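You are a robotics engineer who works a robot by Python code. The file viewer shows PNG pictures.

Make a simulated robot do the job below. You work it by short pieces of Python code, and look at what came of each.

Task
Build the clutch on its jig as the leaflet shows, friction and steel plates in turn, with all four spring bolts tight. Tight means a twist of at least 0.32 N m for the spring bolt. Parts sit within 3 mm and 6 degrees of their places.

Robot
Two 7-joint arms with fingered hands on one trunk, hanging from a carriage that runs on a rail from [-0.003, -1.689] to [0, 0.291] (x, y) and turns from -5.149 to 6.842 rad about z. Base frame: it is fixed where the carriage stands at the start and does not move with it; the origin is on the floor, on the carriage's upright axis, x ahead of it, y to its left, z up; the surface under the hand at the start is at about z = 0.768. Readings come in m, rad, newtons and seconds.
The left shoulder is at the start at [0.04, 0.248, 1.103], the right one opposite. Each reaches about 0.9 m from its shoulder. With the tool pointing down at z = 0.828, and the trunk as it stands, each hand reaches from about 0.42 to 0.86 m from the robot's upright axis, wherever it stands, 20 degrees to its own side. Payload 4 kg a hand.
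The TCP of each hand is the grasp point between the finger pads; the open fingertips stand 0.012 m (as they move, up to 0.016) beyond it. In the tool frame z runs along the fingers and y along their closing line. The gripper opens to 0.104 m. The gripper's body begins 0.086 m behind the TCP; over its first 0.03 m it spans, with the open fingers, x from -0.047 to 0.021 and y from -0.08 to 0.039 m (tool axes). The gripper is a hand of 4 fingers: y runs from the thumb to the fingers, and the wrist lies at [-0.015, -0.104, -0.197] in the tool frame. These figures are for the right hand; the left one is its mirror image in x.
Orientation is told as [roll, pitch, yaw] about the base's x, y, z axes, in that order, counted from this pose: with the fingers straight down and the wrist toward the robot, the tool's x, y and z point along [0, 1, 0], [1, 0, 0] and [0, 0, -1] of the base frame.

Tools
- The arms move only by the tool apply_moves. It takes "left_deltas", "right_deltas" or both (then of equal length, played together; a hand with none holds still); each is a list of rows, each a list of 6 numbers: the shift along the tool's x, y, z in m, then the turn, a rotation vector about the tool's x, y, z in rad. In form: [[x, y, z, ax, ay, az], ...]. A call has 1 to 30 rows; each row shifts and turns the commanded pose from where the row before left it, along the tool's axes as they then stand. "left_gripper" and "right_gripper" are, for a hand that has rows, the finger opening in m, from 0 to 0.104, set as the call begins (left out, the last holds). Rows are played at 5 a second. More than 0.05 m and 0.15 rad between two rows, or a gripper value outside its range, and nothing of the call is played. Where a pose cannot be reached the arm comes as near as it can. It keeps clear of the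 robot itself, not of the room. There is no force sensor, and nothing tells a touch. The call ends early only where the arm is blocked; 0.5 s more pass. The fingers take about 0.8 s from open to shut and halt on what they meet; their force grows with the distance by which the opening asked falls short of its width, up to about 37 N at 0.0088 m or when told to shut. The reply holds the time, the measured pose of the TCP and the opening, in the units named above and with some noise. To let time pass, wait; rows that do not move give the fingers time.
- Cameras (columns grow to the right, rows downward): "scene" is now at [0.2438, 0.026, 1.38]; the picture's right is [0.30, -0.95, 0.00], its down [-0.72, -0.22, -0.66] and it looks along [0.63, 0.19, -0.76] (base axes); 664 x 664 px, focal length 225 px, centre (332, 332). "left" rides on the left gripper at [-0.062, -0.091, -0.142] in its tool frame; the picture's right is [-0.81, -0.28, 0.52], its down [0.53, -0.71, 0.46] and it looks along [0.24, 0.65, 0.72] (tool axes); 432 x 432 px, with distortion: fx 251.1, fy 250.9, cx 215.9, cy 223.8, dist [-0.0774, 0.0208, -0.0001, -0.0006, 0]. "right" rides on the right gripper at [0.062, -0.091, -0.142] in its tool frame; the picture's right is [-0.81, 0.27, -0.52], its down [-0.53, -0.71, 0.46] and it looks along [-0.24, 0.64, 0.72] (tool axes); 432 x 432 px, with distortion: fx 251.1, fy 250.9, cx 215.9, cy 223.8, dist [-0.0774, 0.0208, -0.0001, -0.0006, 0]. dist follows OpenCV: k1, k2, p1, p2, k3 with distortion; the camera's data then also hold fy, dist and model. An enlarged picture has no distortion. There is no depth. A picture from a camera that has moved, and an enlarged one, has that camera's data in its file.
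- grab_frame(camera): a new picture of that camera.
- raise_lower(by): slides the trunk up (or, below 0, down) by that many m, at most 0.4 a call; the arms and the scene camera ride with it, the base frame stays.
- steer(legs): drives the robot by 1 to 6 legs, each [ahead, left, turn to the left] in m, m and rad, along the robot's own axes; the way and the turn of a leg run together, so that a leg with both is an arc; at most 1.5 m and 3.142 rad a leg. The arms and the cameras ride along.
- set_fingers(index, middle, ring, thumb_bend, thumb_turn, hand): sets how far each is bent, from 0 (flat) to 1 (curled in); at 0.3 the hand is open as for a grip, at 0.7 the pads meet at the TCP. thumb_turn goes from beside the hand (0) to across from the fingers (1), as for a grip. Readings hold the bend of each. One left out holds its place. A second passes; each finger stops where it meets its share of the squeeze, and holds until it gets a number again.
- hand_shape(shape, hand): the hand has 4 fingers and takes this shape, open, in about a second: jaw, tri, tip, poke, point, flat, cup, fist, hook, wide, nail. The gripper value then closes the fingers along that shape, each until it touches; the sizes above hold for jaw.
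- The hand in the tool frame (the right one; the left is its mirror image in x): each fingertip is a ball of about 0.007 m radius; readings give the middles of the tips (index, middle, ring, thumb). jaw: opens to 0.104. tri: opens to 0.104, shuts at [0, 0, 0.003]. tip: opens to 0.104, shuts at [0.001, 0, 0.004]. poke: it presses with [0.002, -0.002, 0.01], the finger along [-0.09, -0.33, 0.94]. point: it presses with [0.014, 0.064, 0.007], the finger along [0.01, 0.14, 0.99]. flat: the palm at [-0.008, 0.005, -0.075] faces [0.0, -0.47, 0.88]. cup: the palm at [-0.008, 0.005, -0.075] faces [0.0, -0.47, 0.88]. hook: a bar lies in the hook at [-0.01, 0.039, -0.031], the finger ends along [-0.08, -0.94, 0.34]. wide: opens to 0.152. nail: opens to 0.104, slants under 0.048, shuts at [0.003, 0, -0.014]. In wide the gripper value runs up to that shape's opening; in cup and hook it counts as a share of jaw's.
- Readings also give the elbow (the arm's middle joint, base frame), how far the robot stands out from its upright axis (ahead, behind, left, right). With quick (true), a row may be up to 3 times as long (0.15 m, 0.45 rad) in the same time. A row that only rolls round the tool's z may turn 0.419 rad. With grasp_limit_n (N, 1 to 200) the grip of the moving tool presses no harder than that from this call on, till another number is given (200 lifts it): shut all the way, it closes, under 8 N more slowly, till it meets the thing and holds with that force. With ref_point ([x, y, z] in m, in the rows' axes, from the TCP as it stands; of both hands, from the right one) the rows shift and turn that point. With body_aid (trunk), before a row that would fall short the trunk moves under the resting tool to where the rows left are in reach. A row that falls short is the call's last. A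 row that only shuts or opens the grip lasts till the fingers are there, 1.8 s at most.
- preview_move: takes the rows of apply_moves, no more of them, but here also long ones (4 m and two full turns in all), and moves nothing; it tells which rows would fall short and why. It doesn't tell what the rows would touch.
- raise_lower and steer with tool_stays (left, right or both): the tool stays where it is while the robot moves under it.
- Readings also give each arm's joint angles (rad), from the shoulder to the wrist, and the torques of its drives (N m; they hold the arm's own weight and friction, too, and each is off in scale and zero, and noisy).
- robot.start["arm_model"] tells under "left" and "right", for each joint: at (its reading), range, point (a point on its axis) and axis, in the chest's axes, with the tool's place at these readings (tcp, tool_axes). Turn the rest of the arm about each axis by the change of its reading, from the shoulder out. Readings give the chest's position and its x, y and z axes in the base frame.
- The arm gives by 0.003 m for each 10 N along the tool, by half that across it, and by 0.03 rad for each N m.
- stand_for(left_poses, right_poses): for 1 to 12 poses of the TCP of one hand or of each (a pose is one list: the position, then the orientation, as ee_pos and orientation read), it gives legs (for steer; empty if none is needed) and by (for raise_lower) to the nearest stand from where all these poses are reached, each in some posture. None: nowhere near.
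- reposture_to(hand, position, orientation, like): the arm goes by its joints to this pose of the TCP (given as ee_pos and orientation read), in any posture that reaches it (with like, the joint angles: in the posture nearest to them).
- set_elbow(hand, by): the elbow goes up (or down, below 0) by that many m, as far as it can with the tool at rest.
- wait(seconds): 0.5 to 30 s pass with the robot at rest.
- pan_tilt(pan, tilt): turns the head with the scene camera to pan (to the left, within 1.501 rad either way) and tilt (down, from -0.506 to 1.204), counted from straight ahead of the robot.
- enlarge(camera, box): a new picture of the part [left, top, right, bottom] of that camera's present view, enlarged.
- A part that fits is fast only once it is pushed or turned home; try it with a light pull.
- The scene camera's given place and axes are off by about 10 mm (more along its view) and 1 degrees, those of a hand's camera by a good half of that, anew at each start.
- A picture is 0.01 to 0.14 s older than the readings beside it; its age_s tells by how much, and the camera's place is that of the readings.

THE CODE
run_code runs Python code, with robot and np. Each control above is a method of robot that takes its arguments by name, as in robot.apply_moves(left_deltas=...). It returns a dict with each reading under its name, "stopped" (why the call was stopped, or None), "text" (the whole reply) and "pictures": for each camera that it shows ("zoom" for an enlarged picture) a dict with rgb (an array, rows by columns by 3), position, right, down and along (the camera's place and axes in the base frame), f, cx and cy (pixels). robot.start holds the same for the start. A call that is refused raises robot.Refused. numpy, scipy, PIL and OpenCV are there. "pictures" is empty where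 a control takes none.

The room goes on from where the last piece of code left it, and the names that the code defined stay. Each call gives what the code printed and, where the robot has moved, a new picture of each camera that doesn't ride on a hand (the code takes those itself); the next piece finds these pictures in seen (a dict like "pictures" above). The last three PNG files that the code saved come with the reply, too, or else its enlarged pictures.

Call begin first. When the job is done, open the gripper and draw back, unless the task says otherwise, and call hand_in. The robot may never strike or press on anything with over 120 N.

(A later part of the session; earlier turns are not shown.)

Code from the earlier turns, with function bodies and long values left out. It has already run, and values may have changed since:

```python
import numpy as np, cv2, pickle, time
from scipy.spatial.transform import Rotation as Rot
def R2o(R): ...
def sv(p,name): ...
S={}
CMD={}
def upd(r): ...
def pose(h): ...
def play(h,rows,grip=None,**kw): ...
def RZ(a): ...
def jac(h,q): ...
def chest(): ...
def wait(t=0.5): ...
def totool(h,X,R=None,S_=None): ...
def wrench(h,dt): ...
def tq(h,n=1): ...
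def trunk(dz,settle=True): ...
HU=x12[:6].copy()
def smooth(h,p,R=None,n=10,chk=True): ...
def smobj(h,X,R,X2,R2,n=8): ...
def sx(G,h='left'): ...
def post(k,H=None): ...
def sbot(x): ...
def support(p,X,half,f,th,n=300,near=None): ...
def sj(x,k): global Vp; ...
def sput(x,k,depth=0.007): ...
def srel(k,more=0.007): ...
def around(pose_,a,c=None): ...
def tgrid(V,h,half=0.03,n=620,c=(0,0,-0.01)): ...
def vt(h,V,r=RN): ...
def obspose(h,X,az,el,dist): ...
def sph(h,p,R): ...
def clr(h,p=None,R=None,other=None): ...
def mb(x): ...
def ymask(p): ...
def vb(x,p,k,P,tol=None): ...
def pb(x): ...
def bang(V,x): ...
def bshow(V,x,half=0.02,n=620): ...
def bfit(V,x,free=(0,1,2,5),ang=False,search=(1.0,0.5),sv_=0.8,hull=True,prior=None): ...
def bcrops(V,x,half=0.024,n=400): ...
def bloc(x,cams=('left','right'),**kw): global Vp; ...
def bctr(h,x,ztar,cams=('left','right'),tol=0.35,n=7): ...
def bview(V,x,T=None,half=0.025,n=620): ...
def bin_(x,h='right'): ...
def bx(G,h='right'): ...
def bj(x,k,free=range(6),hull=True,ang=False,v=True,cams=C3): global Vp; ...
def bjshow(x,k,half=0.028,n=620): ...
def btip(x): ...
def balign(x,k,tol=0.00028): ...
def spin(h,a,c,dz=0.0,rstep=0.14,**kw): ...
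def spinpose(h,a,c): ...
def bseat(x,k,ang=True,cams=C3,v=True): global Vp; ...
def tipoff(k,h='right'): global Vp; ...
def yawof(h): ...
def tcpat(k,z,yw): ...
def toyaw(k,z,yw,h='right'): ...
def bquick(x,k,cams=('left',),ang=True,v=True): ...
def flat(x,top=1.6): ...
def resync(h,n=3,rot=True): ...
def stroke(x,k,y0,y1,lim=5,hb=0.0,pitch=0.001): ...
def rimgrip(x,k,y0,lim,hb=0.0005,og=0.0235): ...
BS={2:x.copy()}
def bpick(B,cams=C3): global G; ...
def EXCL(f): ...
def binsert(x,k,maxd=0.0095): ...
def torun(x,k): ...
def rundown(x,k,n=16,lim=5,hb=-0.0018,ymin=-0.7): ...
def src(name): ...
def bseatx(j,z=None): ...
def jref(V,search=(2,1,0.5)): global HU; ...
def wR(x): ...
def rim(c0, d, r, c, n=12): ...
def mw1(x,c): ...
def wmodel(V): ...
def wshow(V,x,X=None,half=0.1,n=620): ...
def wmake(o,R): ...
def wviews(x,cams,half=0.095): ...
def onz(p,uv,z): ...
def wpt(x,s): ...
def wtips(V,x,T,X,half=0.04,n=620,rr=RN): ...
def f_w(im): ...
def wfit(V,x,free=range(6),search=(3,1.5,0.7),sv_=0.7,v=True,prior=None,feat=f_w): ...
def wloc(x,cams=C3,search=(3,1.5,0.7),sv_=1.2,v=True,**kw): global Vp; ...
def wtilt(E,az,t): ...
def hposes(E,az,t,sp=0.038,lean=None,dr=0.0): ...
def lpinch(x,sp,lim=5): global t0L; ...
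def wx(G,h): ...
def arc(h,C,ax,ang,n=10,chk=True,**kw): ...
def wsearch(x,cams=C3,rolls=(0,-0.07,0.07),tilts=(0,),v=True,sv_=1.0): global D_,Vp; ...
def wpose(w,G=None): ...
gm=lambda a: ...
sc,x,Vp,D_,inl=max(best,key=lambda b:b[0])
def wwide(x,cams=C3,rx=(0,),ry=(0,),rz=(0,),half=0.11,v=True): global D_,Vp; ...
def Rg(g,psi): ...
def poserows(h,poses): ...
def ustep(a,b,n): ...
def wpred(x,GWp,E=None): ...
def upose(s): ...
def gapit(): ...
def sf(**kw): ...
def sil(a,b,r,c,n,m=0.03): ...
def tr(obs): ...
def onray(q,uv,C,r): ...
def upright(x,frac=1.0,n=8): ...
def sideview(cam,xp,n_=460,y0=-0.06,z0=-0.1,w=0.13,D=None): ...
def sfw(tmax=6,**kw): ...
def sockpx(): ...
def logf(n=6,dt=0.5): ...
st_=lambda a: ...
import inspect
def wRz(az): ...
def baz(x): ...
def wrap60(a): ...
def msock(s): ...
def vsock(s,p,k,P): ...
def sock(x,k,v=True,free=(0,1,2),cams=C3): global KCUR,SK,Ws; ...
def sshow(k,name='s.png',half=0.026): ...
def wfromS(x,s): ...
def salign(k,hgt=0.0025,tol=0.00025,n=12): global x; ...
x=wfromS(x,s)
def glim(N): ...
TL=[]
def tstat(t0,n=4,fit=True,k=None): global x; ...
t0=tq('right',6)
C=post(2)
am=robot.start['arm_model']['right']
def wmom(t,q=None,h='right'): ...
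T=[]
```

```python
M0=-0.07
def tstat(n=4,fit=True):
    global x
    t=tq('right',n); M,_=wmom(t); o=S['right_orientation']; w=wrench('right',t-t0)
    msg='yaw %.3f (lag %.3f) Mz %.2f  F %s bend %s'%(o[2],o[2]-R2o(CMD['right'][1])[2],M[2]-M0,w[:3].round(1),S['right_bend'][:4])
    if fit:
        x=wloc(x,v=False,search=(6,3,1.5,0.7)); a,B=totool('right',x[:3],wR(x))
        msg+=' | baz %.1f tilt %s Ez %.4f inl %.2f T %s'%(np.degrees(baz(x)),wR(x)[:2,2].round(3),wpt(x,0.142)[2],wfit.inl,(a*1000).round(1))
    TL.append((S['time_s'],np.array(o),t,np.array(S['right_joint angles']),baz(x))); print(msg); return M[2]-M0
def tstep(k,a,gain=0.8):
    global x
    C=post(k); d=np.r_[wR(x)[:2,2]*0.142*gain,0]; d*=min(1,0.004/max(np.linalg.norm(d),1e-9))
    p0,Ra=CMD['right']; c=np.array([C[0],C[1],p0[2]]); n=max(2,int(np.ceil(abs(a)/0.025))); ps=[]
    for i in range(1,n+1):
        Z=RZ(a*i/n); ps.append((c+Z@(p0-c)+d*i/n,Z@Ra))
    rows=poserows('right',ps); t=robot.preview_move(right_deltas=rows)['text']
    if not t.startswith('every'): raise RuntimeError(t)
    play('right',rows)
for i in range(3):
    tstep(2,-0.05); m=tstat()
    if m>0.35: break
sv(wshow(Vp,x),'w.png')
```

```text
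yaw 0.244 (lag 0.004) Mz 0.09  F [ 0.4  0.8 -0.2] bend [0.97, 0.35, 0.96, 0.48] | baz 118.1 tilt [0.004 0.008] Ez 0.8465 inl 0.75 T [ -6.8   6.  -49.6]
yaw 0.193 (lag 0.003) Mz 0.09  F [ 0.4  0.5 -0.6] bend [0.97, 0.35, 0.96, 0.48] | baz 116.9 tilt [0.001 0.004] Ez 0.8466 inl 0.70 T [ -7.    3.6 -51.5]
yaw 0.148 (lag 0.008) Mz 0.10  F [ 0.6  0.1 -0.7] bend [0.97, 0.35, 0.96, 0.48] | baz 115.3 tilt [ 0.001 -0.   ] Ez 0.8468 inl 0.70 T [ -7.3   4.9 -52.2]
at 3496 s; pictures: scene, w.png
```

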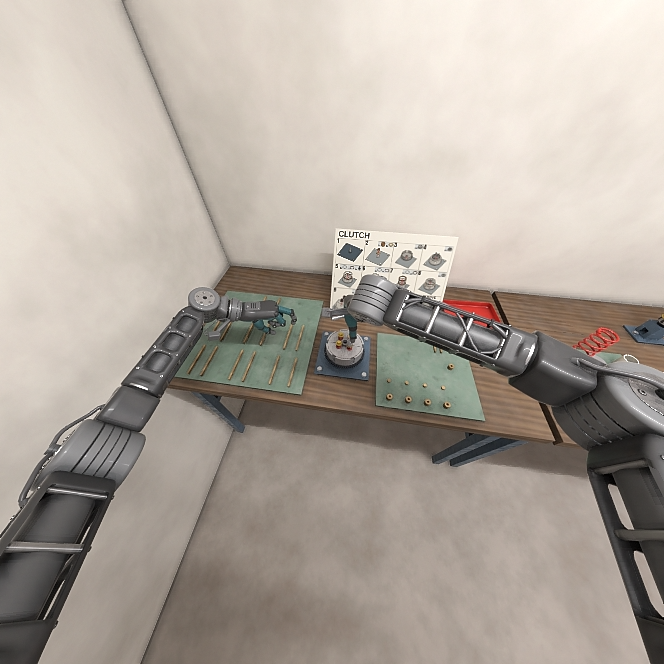

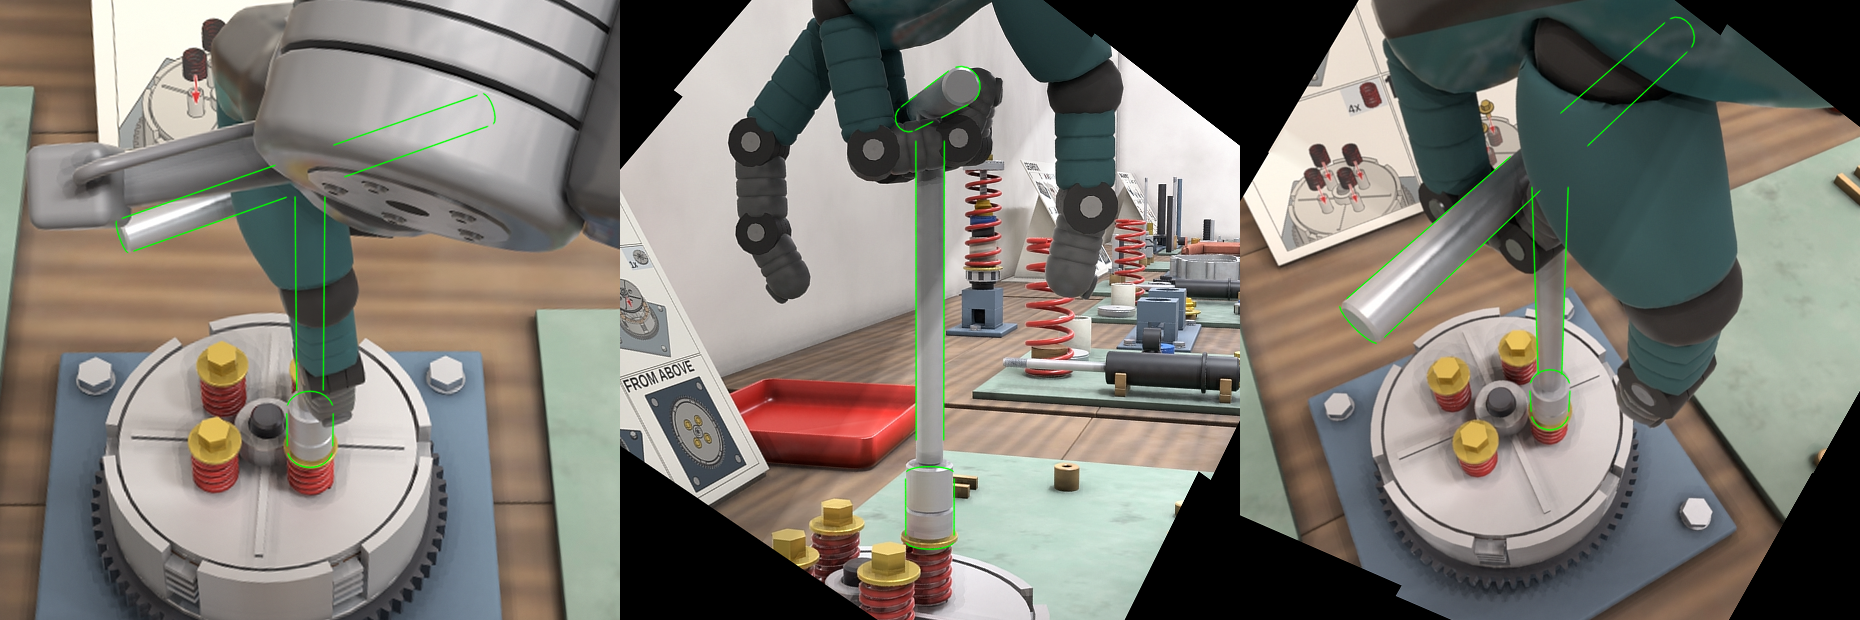

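```python
for i in range(6):
    tstep(2,-0.05); m=tstat()
    if m>0.4 or wfit.inl<0.55 or np.linalg.norm(wR(x)[:2,2])>0.05 or wpt(x,0.142)[2]>0.8495: break
sv(wshow(Vp,x),'w.png'); print(np.array(S['right_fingertips'])*1000)
```

```text
yaw 0.099 (lag 0.009) Mz 0.13  F [ 1.  -0.1 -2. ] bend [0.98, 0.35, 0.96, 0.48] | baz 112.7 tilt [ 0.005 -0.003] Ez 0.8472 inl 0.75 T [ -7.4   3.8 -51.5]
yaw 0.047 (lag 0.007) Mz 0.29  F [ 0.6  0.7 -2. ] bend [0.97, 0.35, 0.96, 0.48] | baz 110.9 tilt [-0.002  0.002] Ez 0.8472 inl 0.76 T [ -6.5   3.1 -51.4]
yaw 0.002 (lag 0.012) Mz 0.35  F [ 1.   1.3 -2.1] bend [0.97, 0.35, 0.95, 0.48] | baz 109.1 tilt [-0.001  0.011] Ez 0.8469 inl 0.74 T [ -7.5   3.3 -51.1]
yaw -0.045 (lag 0.015) Mz 0.31  F [ 1.4  0.3 -2.5] bend [0.97, 0.35, 0.95, 0.48] | baz 106.9 tilt [ 0.    -0.003] Ez 0.8472 inl 0.72 T [ -6.6   4.2 -51.4]
yaw -0.095 (lag 0.015) Mz 0.39  F [ 1.6  0.9 -2.6] bend [0.97, 0.35, 0.96, 0.48] | baz 105.8 tilt [ 0.003 -0.004] Ez 0.8467 inl 0.73 T [ -6.4   6.1 -51. ]
yaw -0.143 (lag 0.017) Mz 0.49  F [ 1.9  1.1 -1.8] bend [0.97, 0.35, 0.95, 0.48] | baz 103.3 tilt [ 0.005 -0.004] Ez 0.8473 inl 0.75 T [ -6.6   4.6 -51.8]
[[  1.5 -11.2 -52.7]
 [-10.5  53.4   4. ]
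 [-21.6  -8.  -54.9]
 [ -6.9 -39.1   2.4]]
at 3513 s; pictures: scene, w.png
```

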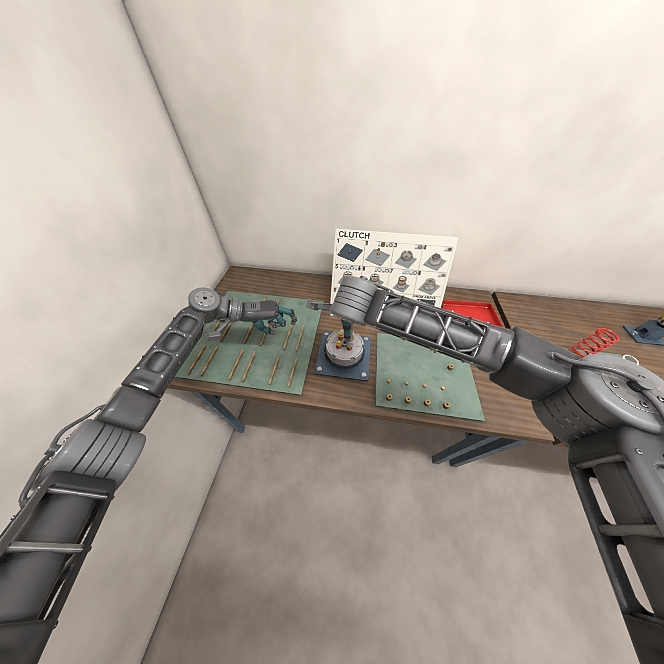

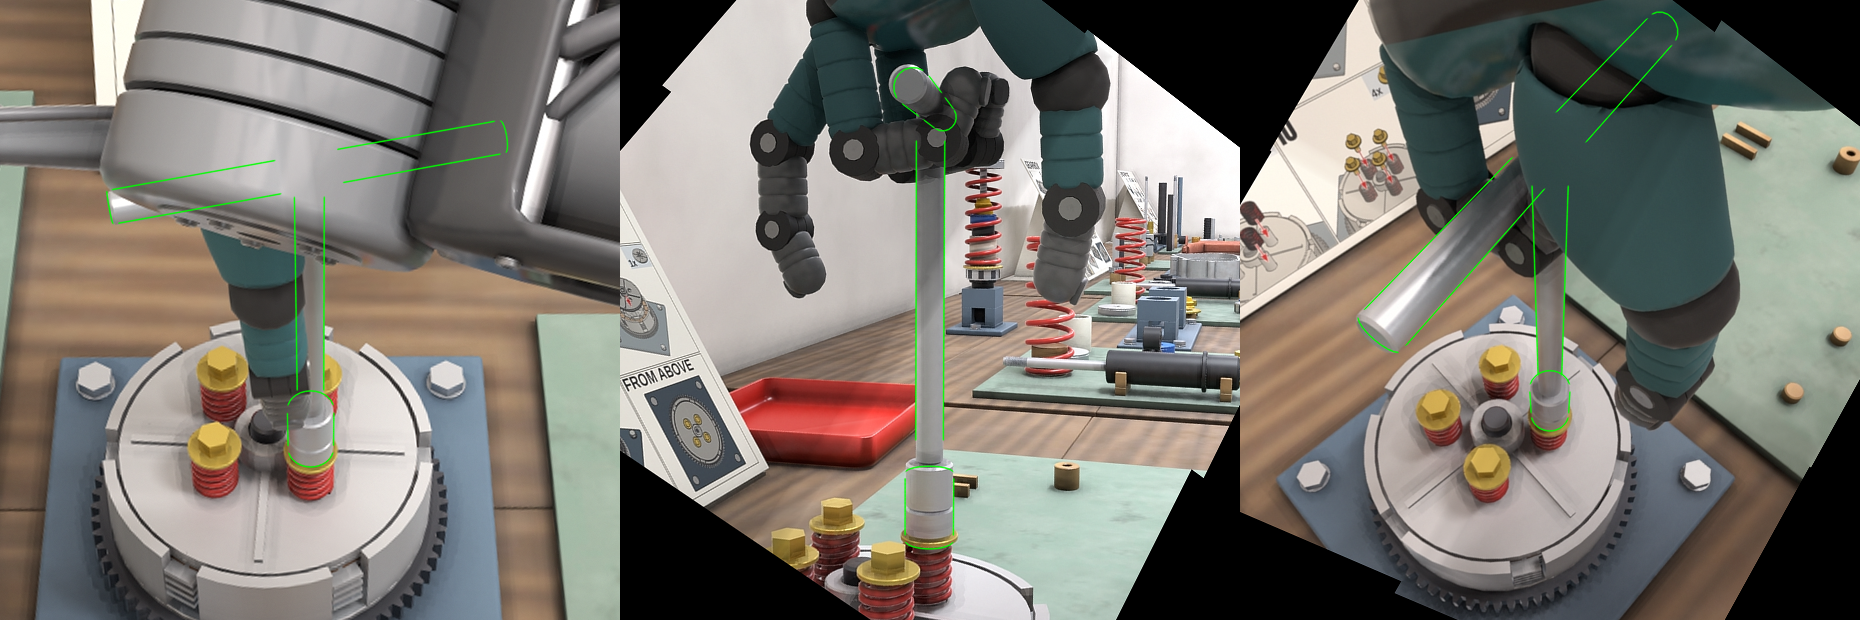

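```python
tstep(2,-0.05); m=tstat(8)
if m<0.55: tstep(2,-0.04); m=tstat(8)
L1=TL[-1]; pL=pose('right')
for i in range(3):
    tstep(2,0.05,gain=0); m=tstat(6)
sv(wshow(Vp,x),'w.png')
```

```text
yaw -0.190 (lag 0.020) Mz 0.58  F [ 2.2  1.6 -2.9] bend [0.97, 0.35, 0.95, 0.48] | baz 100.6 tilt [ 0.006 -0.004] Ez 0.8478 inl 0.75 T [ -5.7   4.7 -53. ]
yaw -0.151 (lag 0.009) Mz 0.34  F [ 1.4  1.  -2.5] bend [0.97, 0.35, 0.95, 0.48] | baz 100.8 tilt [ 0.004 -0.003] Ez 0.8473 inl 0.78 T [ -6.    4.6 -51.9]
yaw -0.104 (lag 0.006) Mz 0.16  F [ 1.   0.5 -2.1] bend [0.97, 0.35, 0.96, 0.48] | baz 100.8 tilt [ 0.002 -0.005] Ez 0.8468 inl 0.73 T [ -7.3   3.7 -51.5]
yaw -0.057 (lag 0.003) Mz 0.08  F [ 0.7  0.4 -1.9] bend [0.98, 0.35, 0.96, 0.48] | baz 101.1 tilt [-0.003 -0.007] Ez 0.8467 inl 0.77 T [ -7.2   4.5 -51.4]
at 3529 s; pictures: scene, w.png
```

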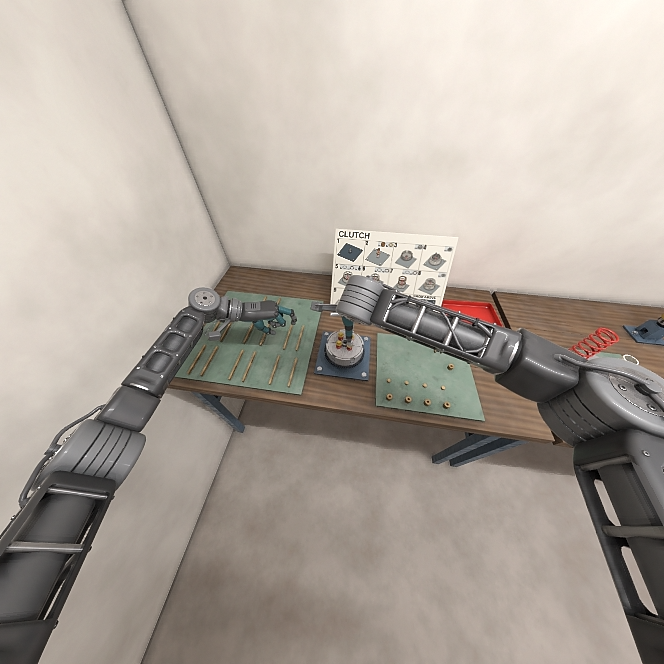

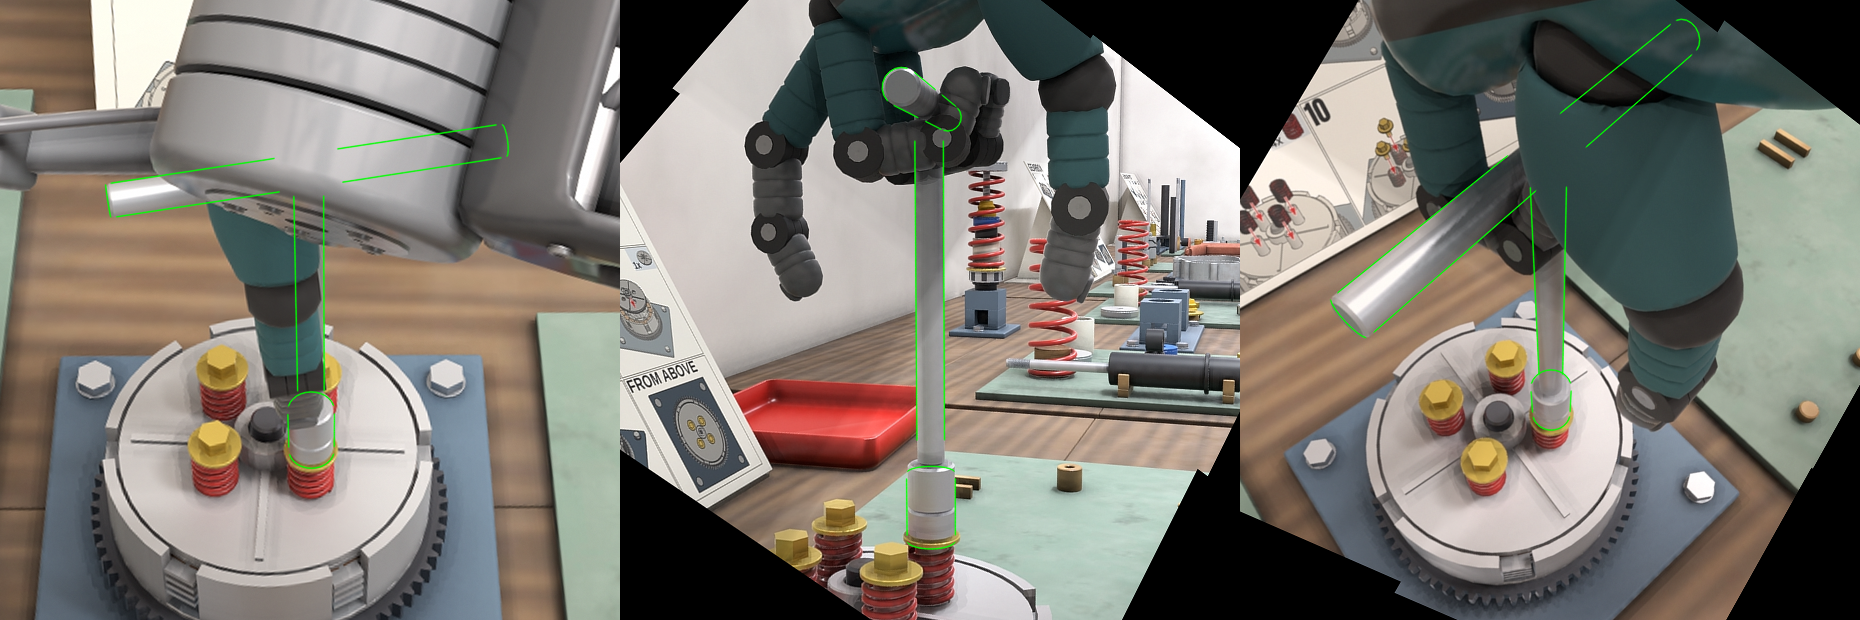

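```python
tstep(2,-0.10); m=tstat(4)
tstep(2,-0.06); m=tstat(6)
for i in range(3):
    if m>0.68 or np.linalg.norm(wR(x)[:2,2])>0.04 or wpt(x,0.142)[2]>0.8495: break
    tstep(2,-0.035); m=tstat(6)
tP=tq('right',12); LP={2:(tP,np.array(S['right_joint angles']),CMD['right'],baz(x),S['chest position'][2])}; print(wmom(tP)[0][2]-M0)
for i in range(3):
    tstep(2,0.08,gain=0); m=tstat(6)
sv(wshow(Vp,x),'w.png')
```

```text
yaw -0.147 (lag 0.013) Mz 0.39  F [ 1.4  1.4 -2.7] bend [0.97, 0.35, 0.95, 0.48] | baz 101.2 tilt [ 0.005 -0.002] Ez 0.8471 inl 0.75 T [ -6.6   4.5 -51.7]
yaw -0.198 (lag 0.022) Mz 0.68  F [ 2.3  2.3 -3.5] bend [0.97, 0.35, 0.96, 0.48] | baz 99.7 tilt [ 0.008 -0.   ] Ez 0.8474 inl 0.77 T [ -6.2   4.8 -52.1]
yaw -0.235 (lag 0.020) Mz 0.79  F [ 1.4  2.9 -3. ] bend [0.97, 0.35, 0.95, 0.48] | baz 98.6 tilt [-0.001  0.003] Ez 0.8475 inl 0.81 T [ -7.1   5.1 -53.2]
0.7487199006741214
yaw -0.166 (lag 0.009) Mz 0.33  F [ 0.7  1.6 -2.6] bend [0.97, 0.35, 0.96, 0.48] | baz 99.1 tilt [-0.003 -0.003] Ez 0.8472 inl 0.78 T [ -6.7   5.3 -52.7]
yaw -0.092 (lag 0.003) Mz 0.13  F [ 0.5  1.  -2. ] bend [0.97, 0.35, 0.95, 0.48] | baz 99.9 tilt [-0.007 -0.002] Ez 0.8473 inl 0.79 T [ -6.3   6.4 -52.2]
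yaw -0.015 (lag -0.000) Mz 0.03  F [ 0.4  0.7 -0.8] bend [0.97, 0.35, 0.97, 0.48] | baz 100.5 tilt [-0.012 -0.003] Ez 0.8466 inl 0.76 T [ -6.4   5.9 -51.2]
at 3559 s; pictures: scene, w.png
```

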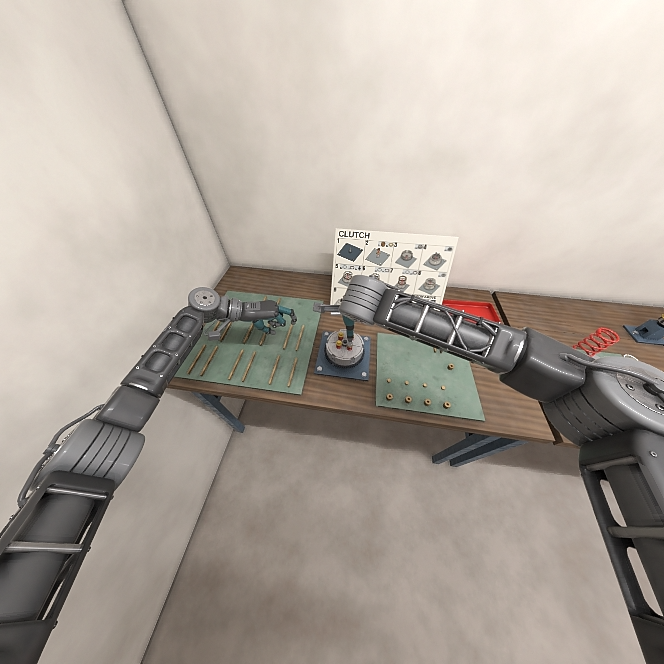

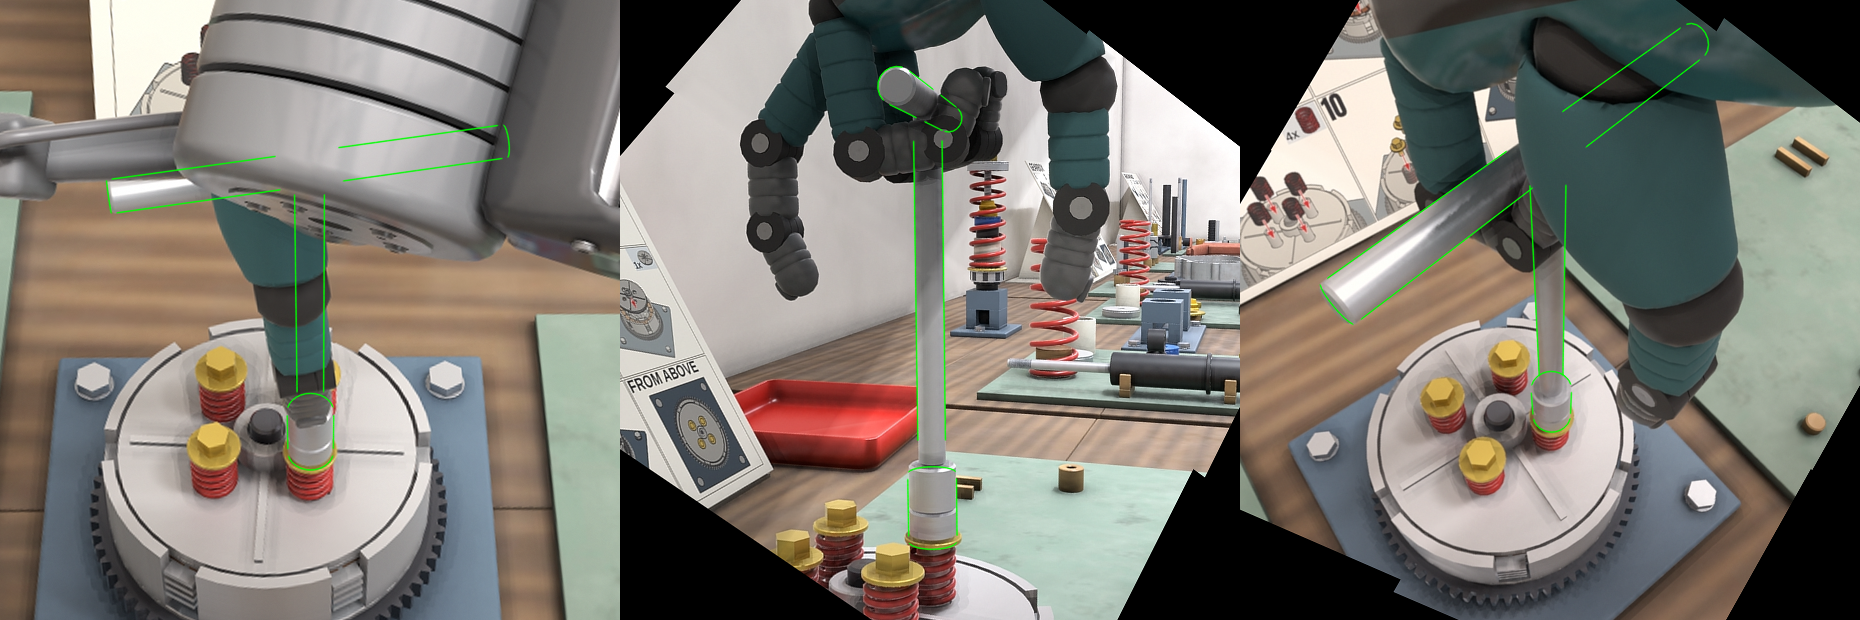

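```python
def neutral(k,extra=0.02):
    C=post(k); p0,Ra=CMD['right']; a=(baz(x)+extra-np.radians(91.4))-R2o(Ra)[2]
    R=RZ(a)@Ra; T=np.array([C[0],C[1],x[2]]); p=T-R@np.array([-0.005,0.0087,-0.051]); p[2]=p0[2]
    print('neutral turn %.3f shift'%a,((p-p0)*1000).round(1)); smooth('right',p,R,n=8)
neutral(2); tstat(2); glim(2); wait(1.0); t0=tq('right',4); tstat(2)
trunk(0.008); x[2]+=0.004; tstat(2)
trunk(0.008); x[2]+=0.008; tstat(2)
sv(wshow(Vp,x),'w.png')
```

```text
neutral turn 0.194 shift [-7.  -2.7  0. ]
yaw 0.178 (lag -0.001) Mz -0.02  F [ 0.3 -0.   0. ] bend [0.97, 0.35, 0.97, 0.48] | baz 100.9 tilt [ 0.002 -0.   ] Ez 0.8488 inl 0.81 T [ -4.7   9.4 -53.1]
yaw 0.178 (lag -0.001) Mz -0.01  F [-0.4 -0.2  0.1] bend [0.97, 0.35, 0.97, 0.49] | baz 101.0 tilt [ 0.001 -0.002] Ez 0.8488 inl 0.76 T [ -4.6   9.5 -53.1]
yaw 0.179 (lag 0.000) Mz -0.02  F [ 0.  -0.2 -1.5] bend [0.97, 0.35, 0.97, 0.49] | baz 100.9 tilt [ 0.003 -0.003] Ez 0.8524 inl 0.82 T [ -6.1  11.2 -49.6]
yaw 0.180 (lag 0.001) Mz -0.02  F [ 0.  -0.1 -1.5] bend [0.97, 0.35, 0.97, 0.49] | baz 100.7 tilt [ 0.002 -0.022] Ez 0.8603 inl 0.85 T [ -5.8  11.6 -48.6]
at 3571 s; pictures: scene, w.png
```

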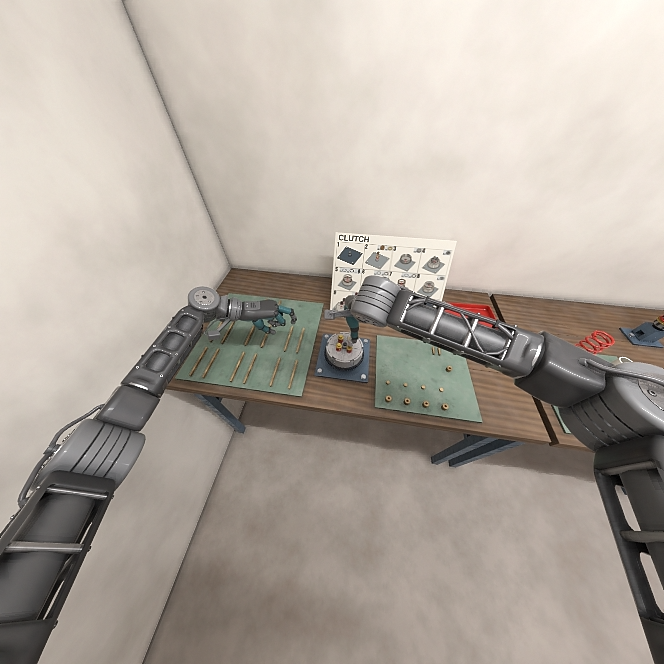

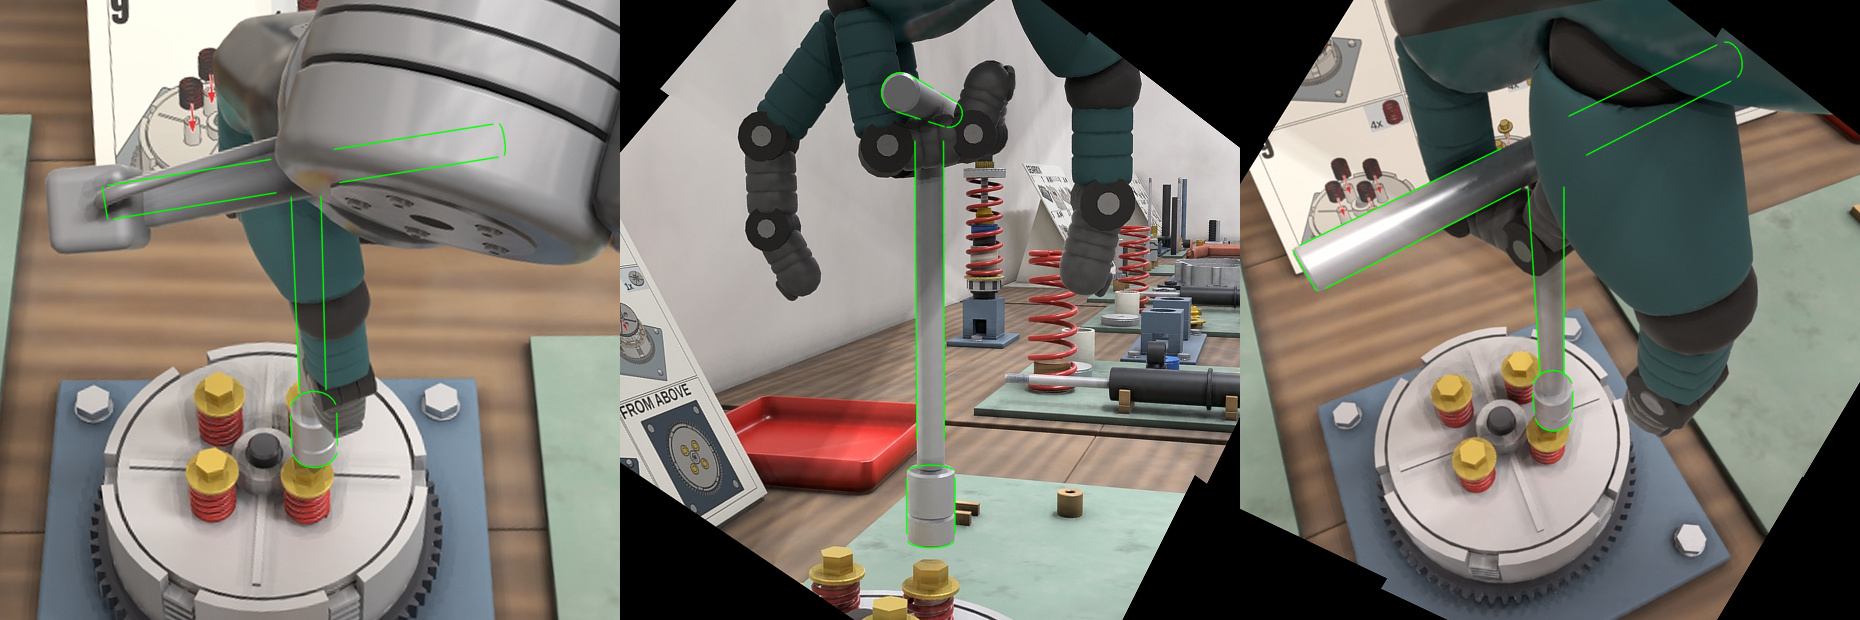

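```python
def calib(k,pre=0.1):
    """free-air repeat of the peak pose; returns the wrench about the bolt axis"""
    global x
    tP,qP,(pP,RP),_,zc=LP[k]; G=totool('right',x[:3],wR(x)); C=post(k)
    dz=S['chest position'][2]-zc; p=pP+[0,0,dz]; c=np.array([C[0],C[1],p[2]])
    smooth('right',c+RZ(pre)@(p-c),RZ(pre)@RP,n=8); spin('right',-pre,C,rstep=0.025); wait()
    tF=tq('right',12); w=wrench('right',tP-tF); r=c-p; r[2]=0.051
    M=w[3:]-np.cross(r,w[:3]); 
    print('dq',(np.array(S['right_joint angles'])-qP).round(3),'dz %.3f'%dz,'dt',(tP-tF).round(2)); print('F',w[:3].round(2),'M at T',M.round(2),'wrist-only %.2f'%(wmom(tP,qP)[0][2]-wmom(tF)[0][2]))
    x=wx(G,'right'); return M
trunk(0.015); x[2]+=0.015; x=wloc(x,v=False)
calib(2); x=wloc(x)
```

```text
dq [ 0.002 -0.005  0.005 -0.004  0.    -0.017  0.012] dz 0.030 dt [ 0.4   1.15  0.49 -0.73 -0.11 -0.51  0.48]
F [ 0.52  1.63 -1.1 ] M at T [-0.11  0.03  0.49] wrist-only 0.71
T [0.6546 0.0729 1.0166] shaft [-0.007 -0.021 -1.   ] bar [ 0.244  0.97  -0.022] inl 0.81 n 405
at 3582 s; pictures: scene, 14575_zoom.png, 14576_zoom.png, 14577_zoom.png
```

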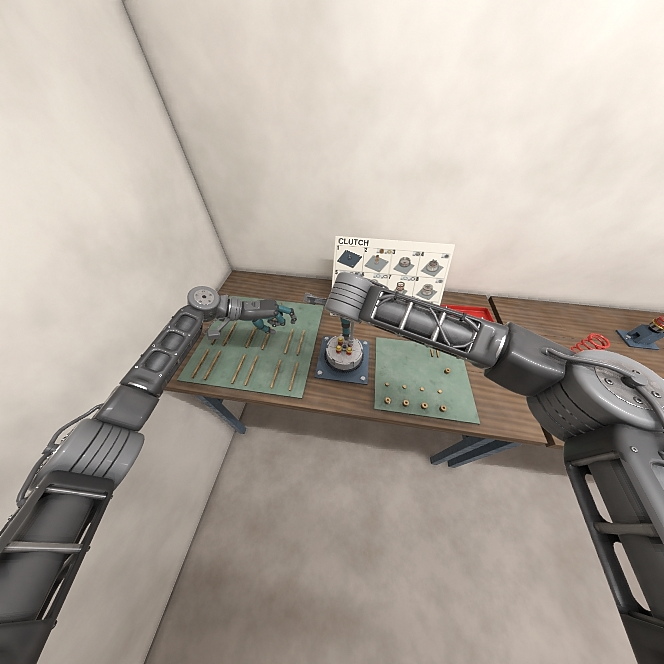

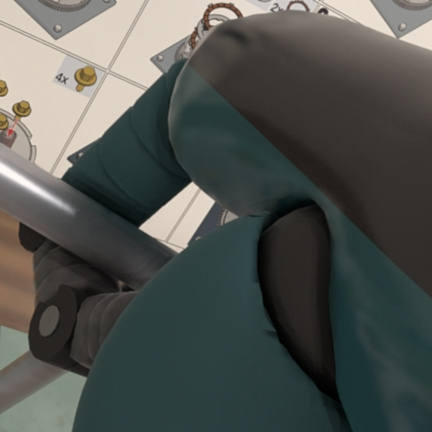

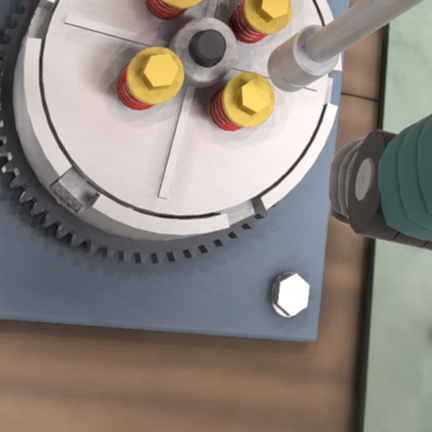

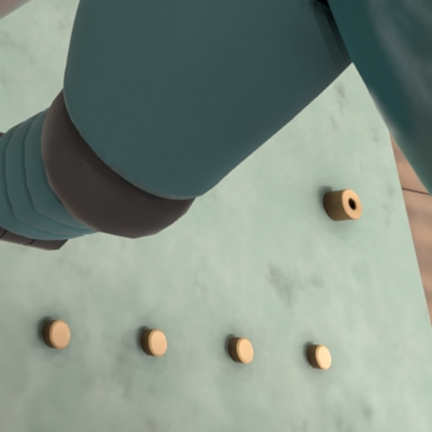

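```python
def over(k,yaw0,hgt=0.008):
    """level the wrench and hang it over bolt k with the flats matched, hand yaw near yaw0"""
    global x
    a0=yaw0+np.radians(91.4); az=a0+wrap60(BS[k][5]-a0); b=bseatx(k,HU)
    Rw=wR(x); G=totool('right',x[:3],Rw)
    # keep the hand's pitch, level only the bar
    u=Rw[:,0]; ax=np.cross(u,[0,0,1]); ax/=np.linalg.norm(ax); L=Rot.from_rotvec(-ax*np.arcsin(u[2])).as_matrix()
    R2=RZ(az-baz(x))@L@Rw; zT=max(x[2],b[2]+0.142+0.015)
    smobj('right',x[:3],Rw,[b[0],b[1],zT],R2,n=14); wait(1.0); x=wmake(np.array([b[0],b[1],zT]),wRz(az)); x=wloc(x)
    print('yaw %.3f'%S['right_orientation'][2],'daz %.1f'%np.degrees(wrap60(baz(x)-BS[k][5])),clr('right'))
    Rw=wR(x); u=Rw[:,0]; ax=np.cross(u,[0,0,1]); ax/=np.linalg.norm(ax); L=Rot.from_rotvec(-ax*np.arcsin(u[2])).as_matrix()
    R2=RZ(az-baz(x))@L@Rw; T2=b[:3]+[0,0,hgt]-R2[:,2]*0.142
    smobj('right',x[:3],Rw,T2,R2,n=8); wait(1.0); x=wmake(T2,R2); x=wloc(x); print('daz %.1f'%np.degrees(wrap60(baz(x)-BS[k][5])))
BPRE={k:BS[k].copy() for k in BS}
KCUR=2; b=BS[2].copy(); b[5]-=0.33; b=bseat(b,2); print('turned deg %.1f top %.4f'%(np.degrees(b[5]-BPRE[2][5]),b[2])); sv(bjshow(b,2),'b.png')
KCUR=0; b0=bseat(BS[0].copy(),0); print(np.degrees(b0[5]-BS[0][5]))
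```

```text
top 0.85488 gap to post mm 0.89 ang -46.358 inl 0.92 n 313 ref 0.91 hub -0.056
turned deg -18.5 top 0.8549
top 0.85496 gap to post mm 0.97 ang -28.818 inl 0.88 n 313 ref 0.92 hub -0.055
0.4084500864068194
at 3582 s; pictures: b.png
```

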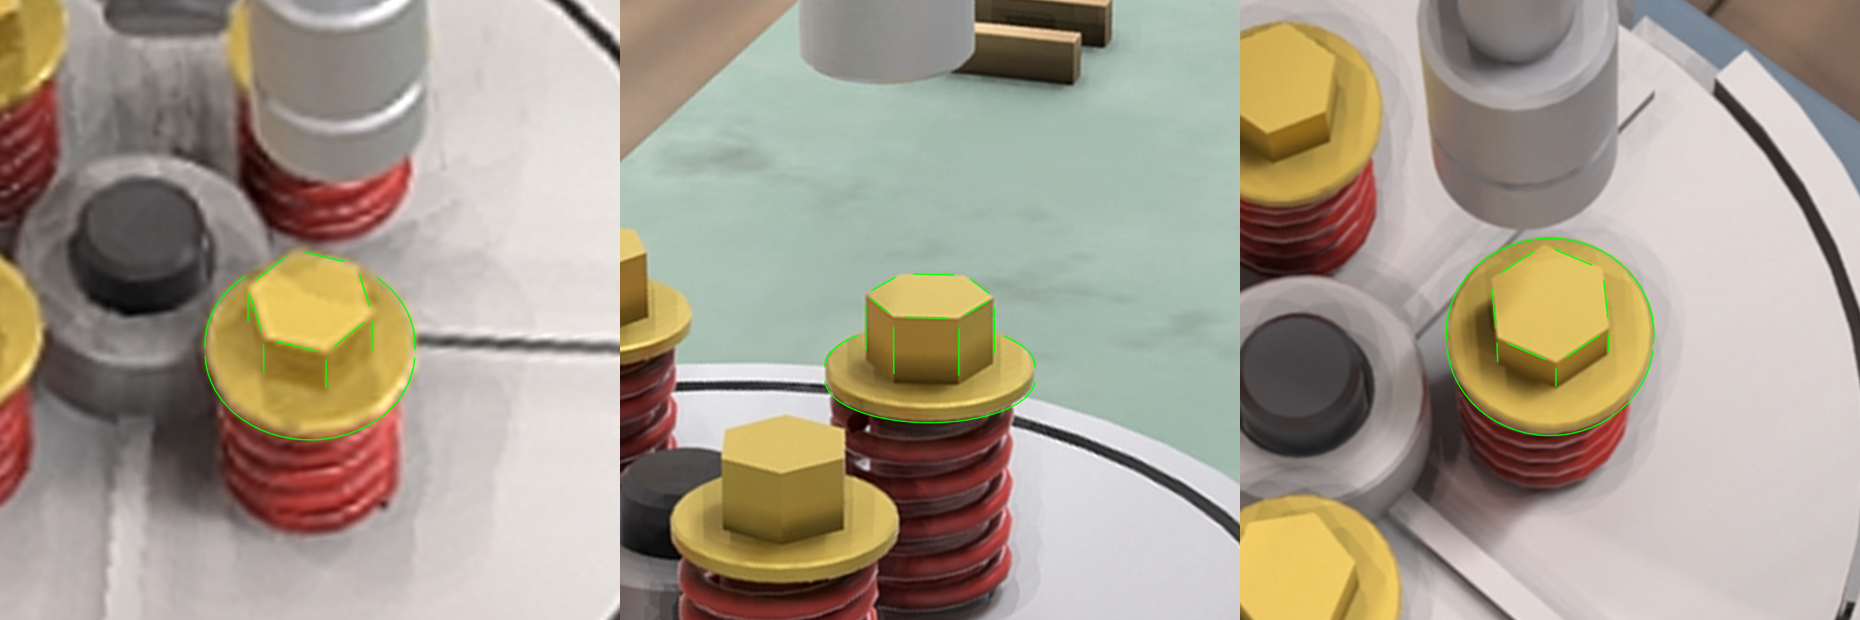

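```python
BS[2]=b.copy(); BS[0][5]=(BS[0][5]+b0[5])/2; KCUR=None
x=wloc(x,v=False)
over(0,0.9)
s=sock(x,0); x=wfromS(x,s); sshow(0)
```

```text
T [0.6835 0.1037 1.0167] shaft [ 0.002  0.008 -1.   ] bar [-0.855  0.519  0.003] inl 0.80 n 444
yaw 1.015 daz 0.1 {'table': 164, 'jig': 124, 'posts': 86, 'leaf': 238, 'hand': 114}
T [0.6834 0.1047 1.0042] shaft [ 0.003  0.009 -1.   ] bar [-0.855  0.519  0.002] inl 0.80 n 443
daz 0.1
E [0.6823 0.1059 0.8653] E-bolt mm [-0.88  0.93 10.38] inl 0.97 n 189 hub -0.0547 jinl 0.88 daz 0.1
at 3589 s; pictures: scene, s.png
```

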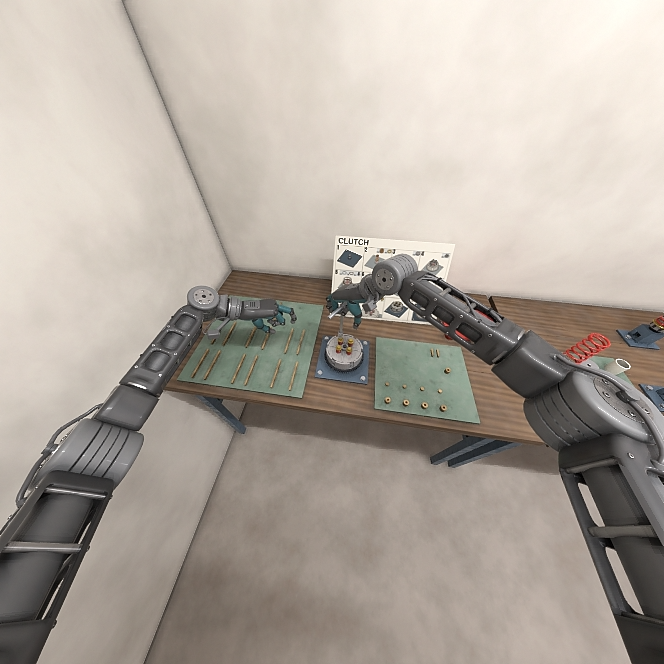

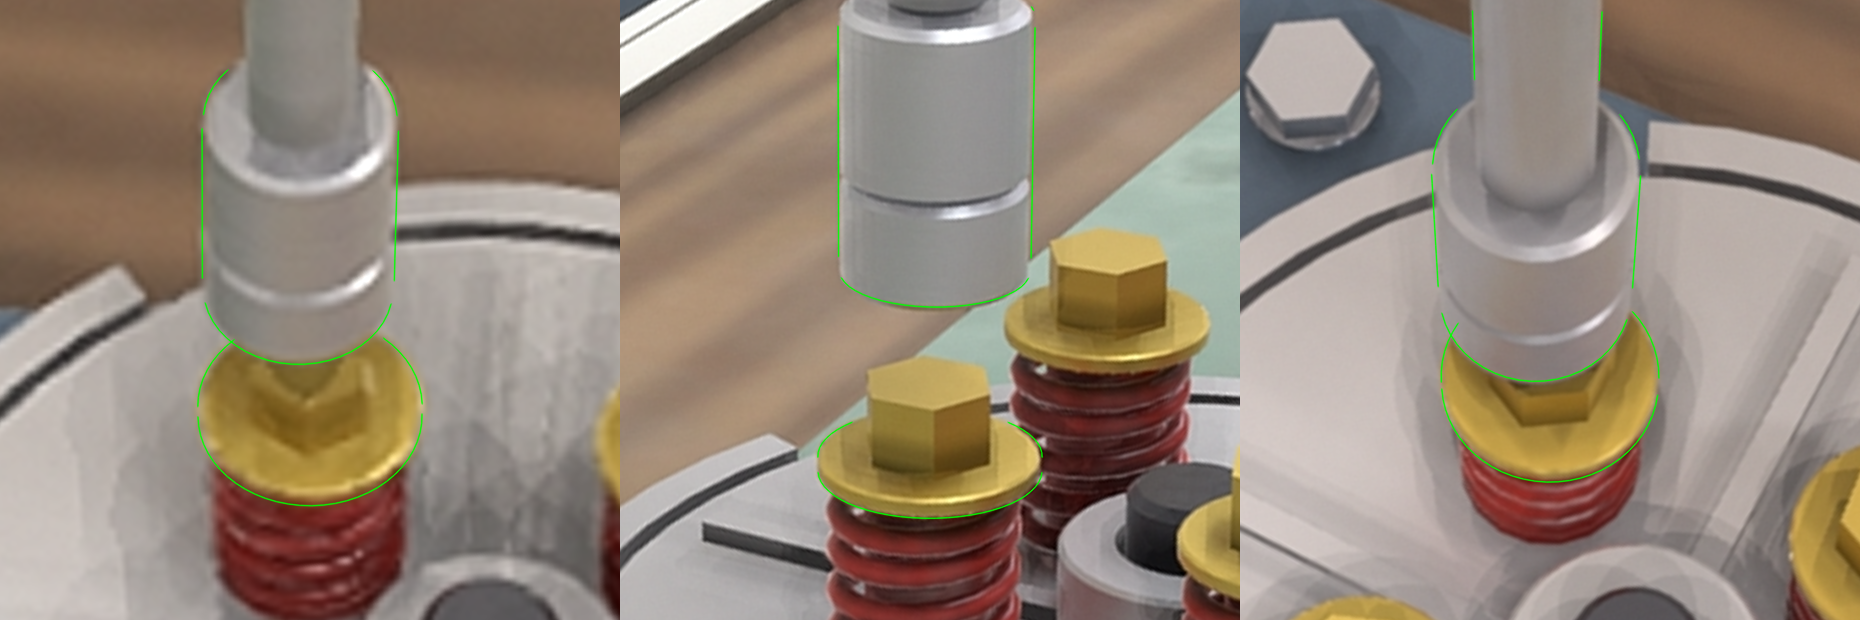

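```python
def seat(k):
    global x,t0
    e=salign(k)
    if np.linalg.norm(e[:2])>0.0004: print('not centred'); return False
    dz=e[2]+0.003; trunk(-dz); x[2]-=dz; s=sock(x,k); x=wfromS(x,s); h=s[2]-BS[k][2]
    if h>-0.002: print('not on'); sshow(k); return False
    trunk(-(h+0.0063+0.003)); x[2]-=h+0.0063; s=sock(x,k); x=wfromS(x,s); sshow(k)
    return s[2]-BS[k][2]<-0.0055
ok=seat(0); print(ok)
if ok: glim(200); t0=tq('right',6); print('base',wmom(t0)[0][2]); tstat(2)
```

```text
E [0.6823 0.1059 0.8653] E-bolt mm [-0.89  0.92 10.39] inl 0.97 n 191 hub -0.0547 jinl 0.88 daz 0.1
E [0.6818 0.1023 0.8562] E-bolt mm [-1.41 -2.66  1.22] inl 0.73 n 176 hub -0.0542 jinl 0.88 daz 0.1
E [0.6834 0.1045 0.8581] E-bolt mm [ 0.24 -0.49  3.18] inl 0.80 n 188 hub -0.0546 jinl 0.88 daz 0.1
E [0.6831 0.1046 0.8569] E-bolt mm [-0.06 -0.41  1.93] inl 0.76 n 191 hub -0.0545 jinl 0.87 daz 0.1
E [0.6836 0.1048 0.858 ] E-bolt mm [ 0.39 -0.21  3.03] inl 0.86 n 191 hub -0.0548 jinl 0.87 daz 0.1
E [0.6833 0.1048 0.8566] E-bolt mm [ 0.07 -0.16  1.72] inl 0.81 n 191 hub -0.0545 jinl 0.88 daz 0.1
E [0.6849 0.1045 0.8498] E-bolt mm [ 1.68 -0.49 -5.14] inl 0.57 n 109 hub -0.0551 jinl 0.87 daz 0.1
E [0.6835 0.105  0.8494] E-bolt mm [ 0.3  -0.03 -5.5 ] inl 0.76 n 143 hub -0.0543 jinl 0.84 daz 0.1
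True
base 0.15799251650352306
yaw 1.014 (lag -0.000) Mz 0.23  F [ 0.  -0.1  0. ] bend [0.97, 0.35, 0.97, 0.48] | baz 150.7 tilt [-0.056  0.039] Ez 0.8471 inl 0.78 T [-15.    9.5 -50.7]
at 3605 s; pictures: scene, s.png
```

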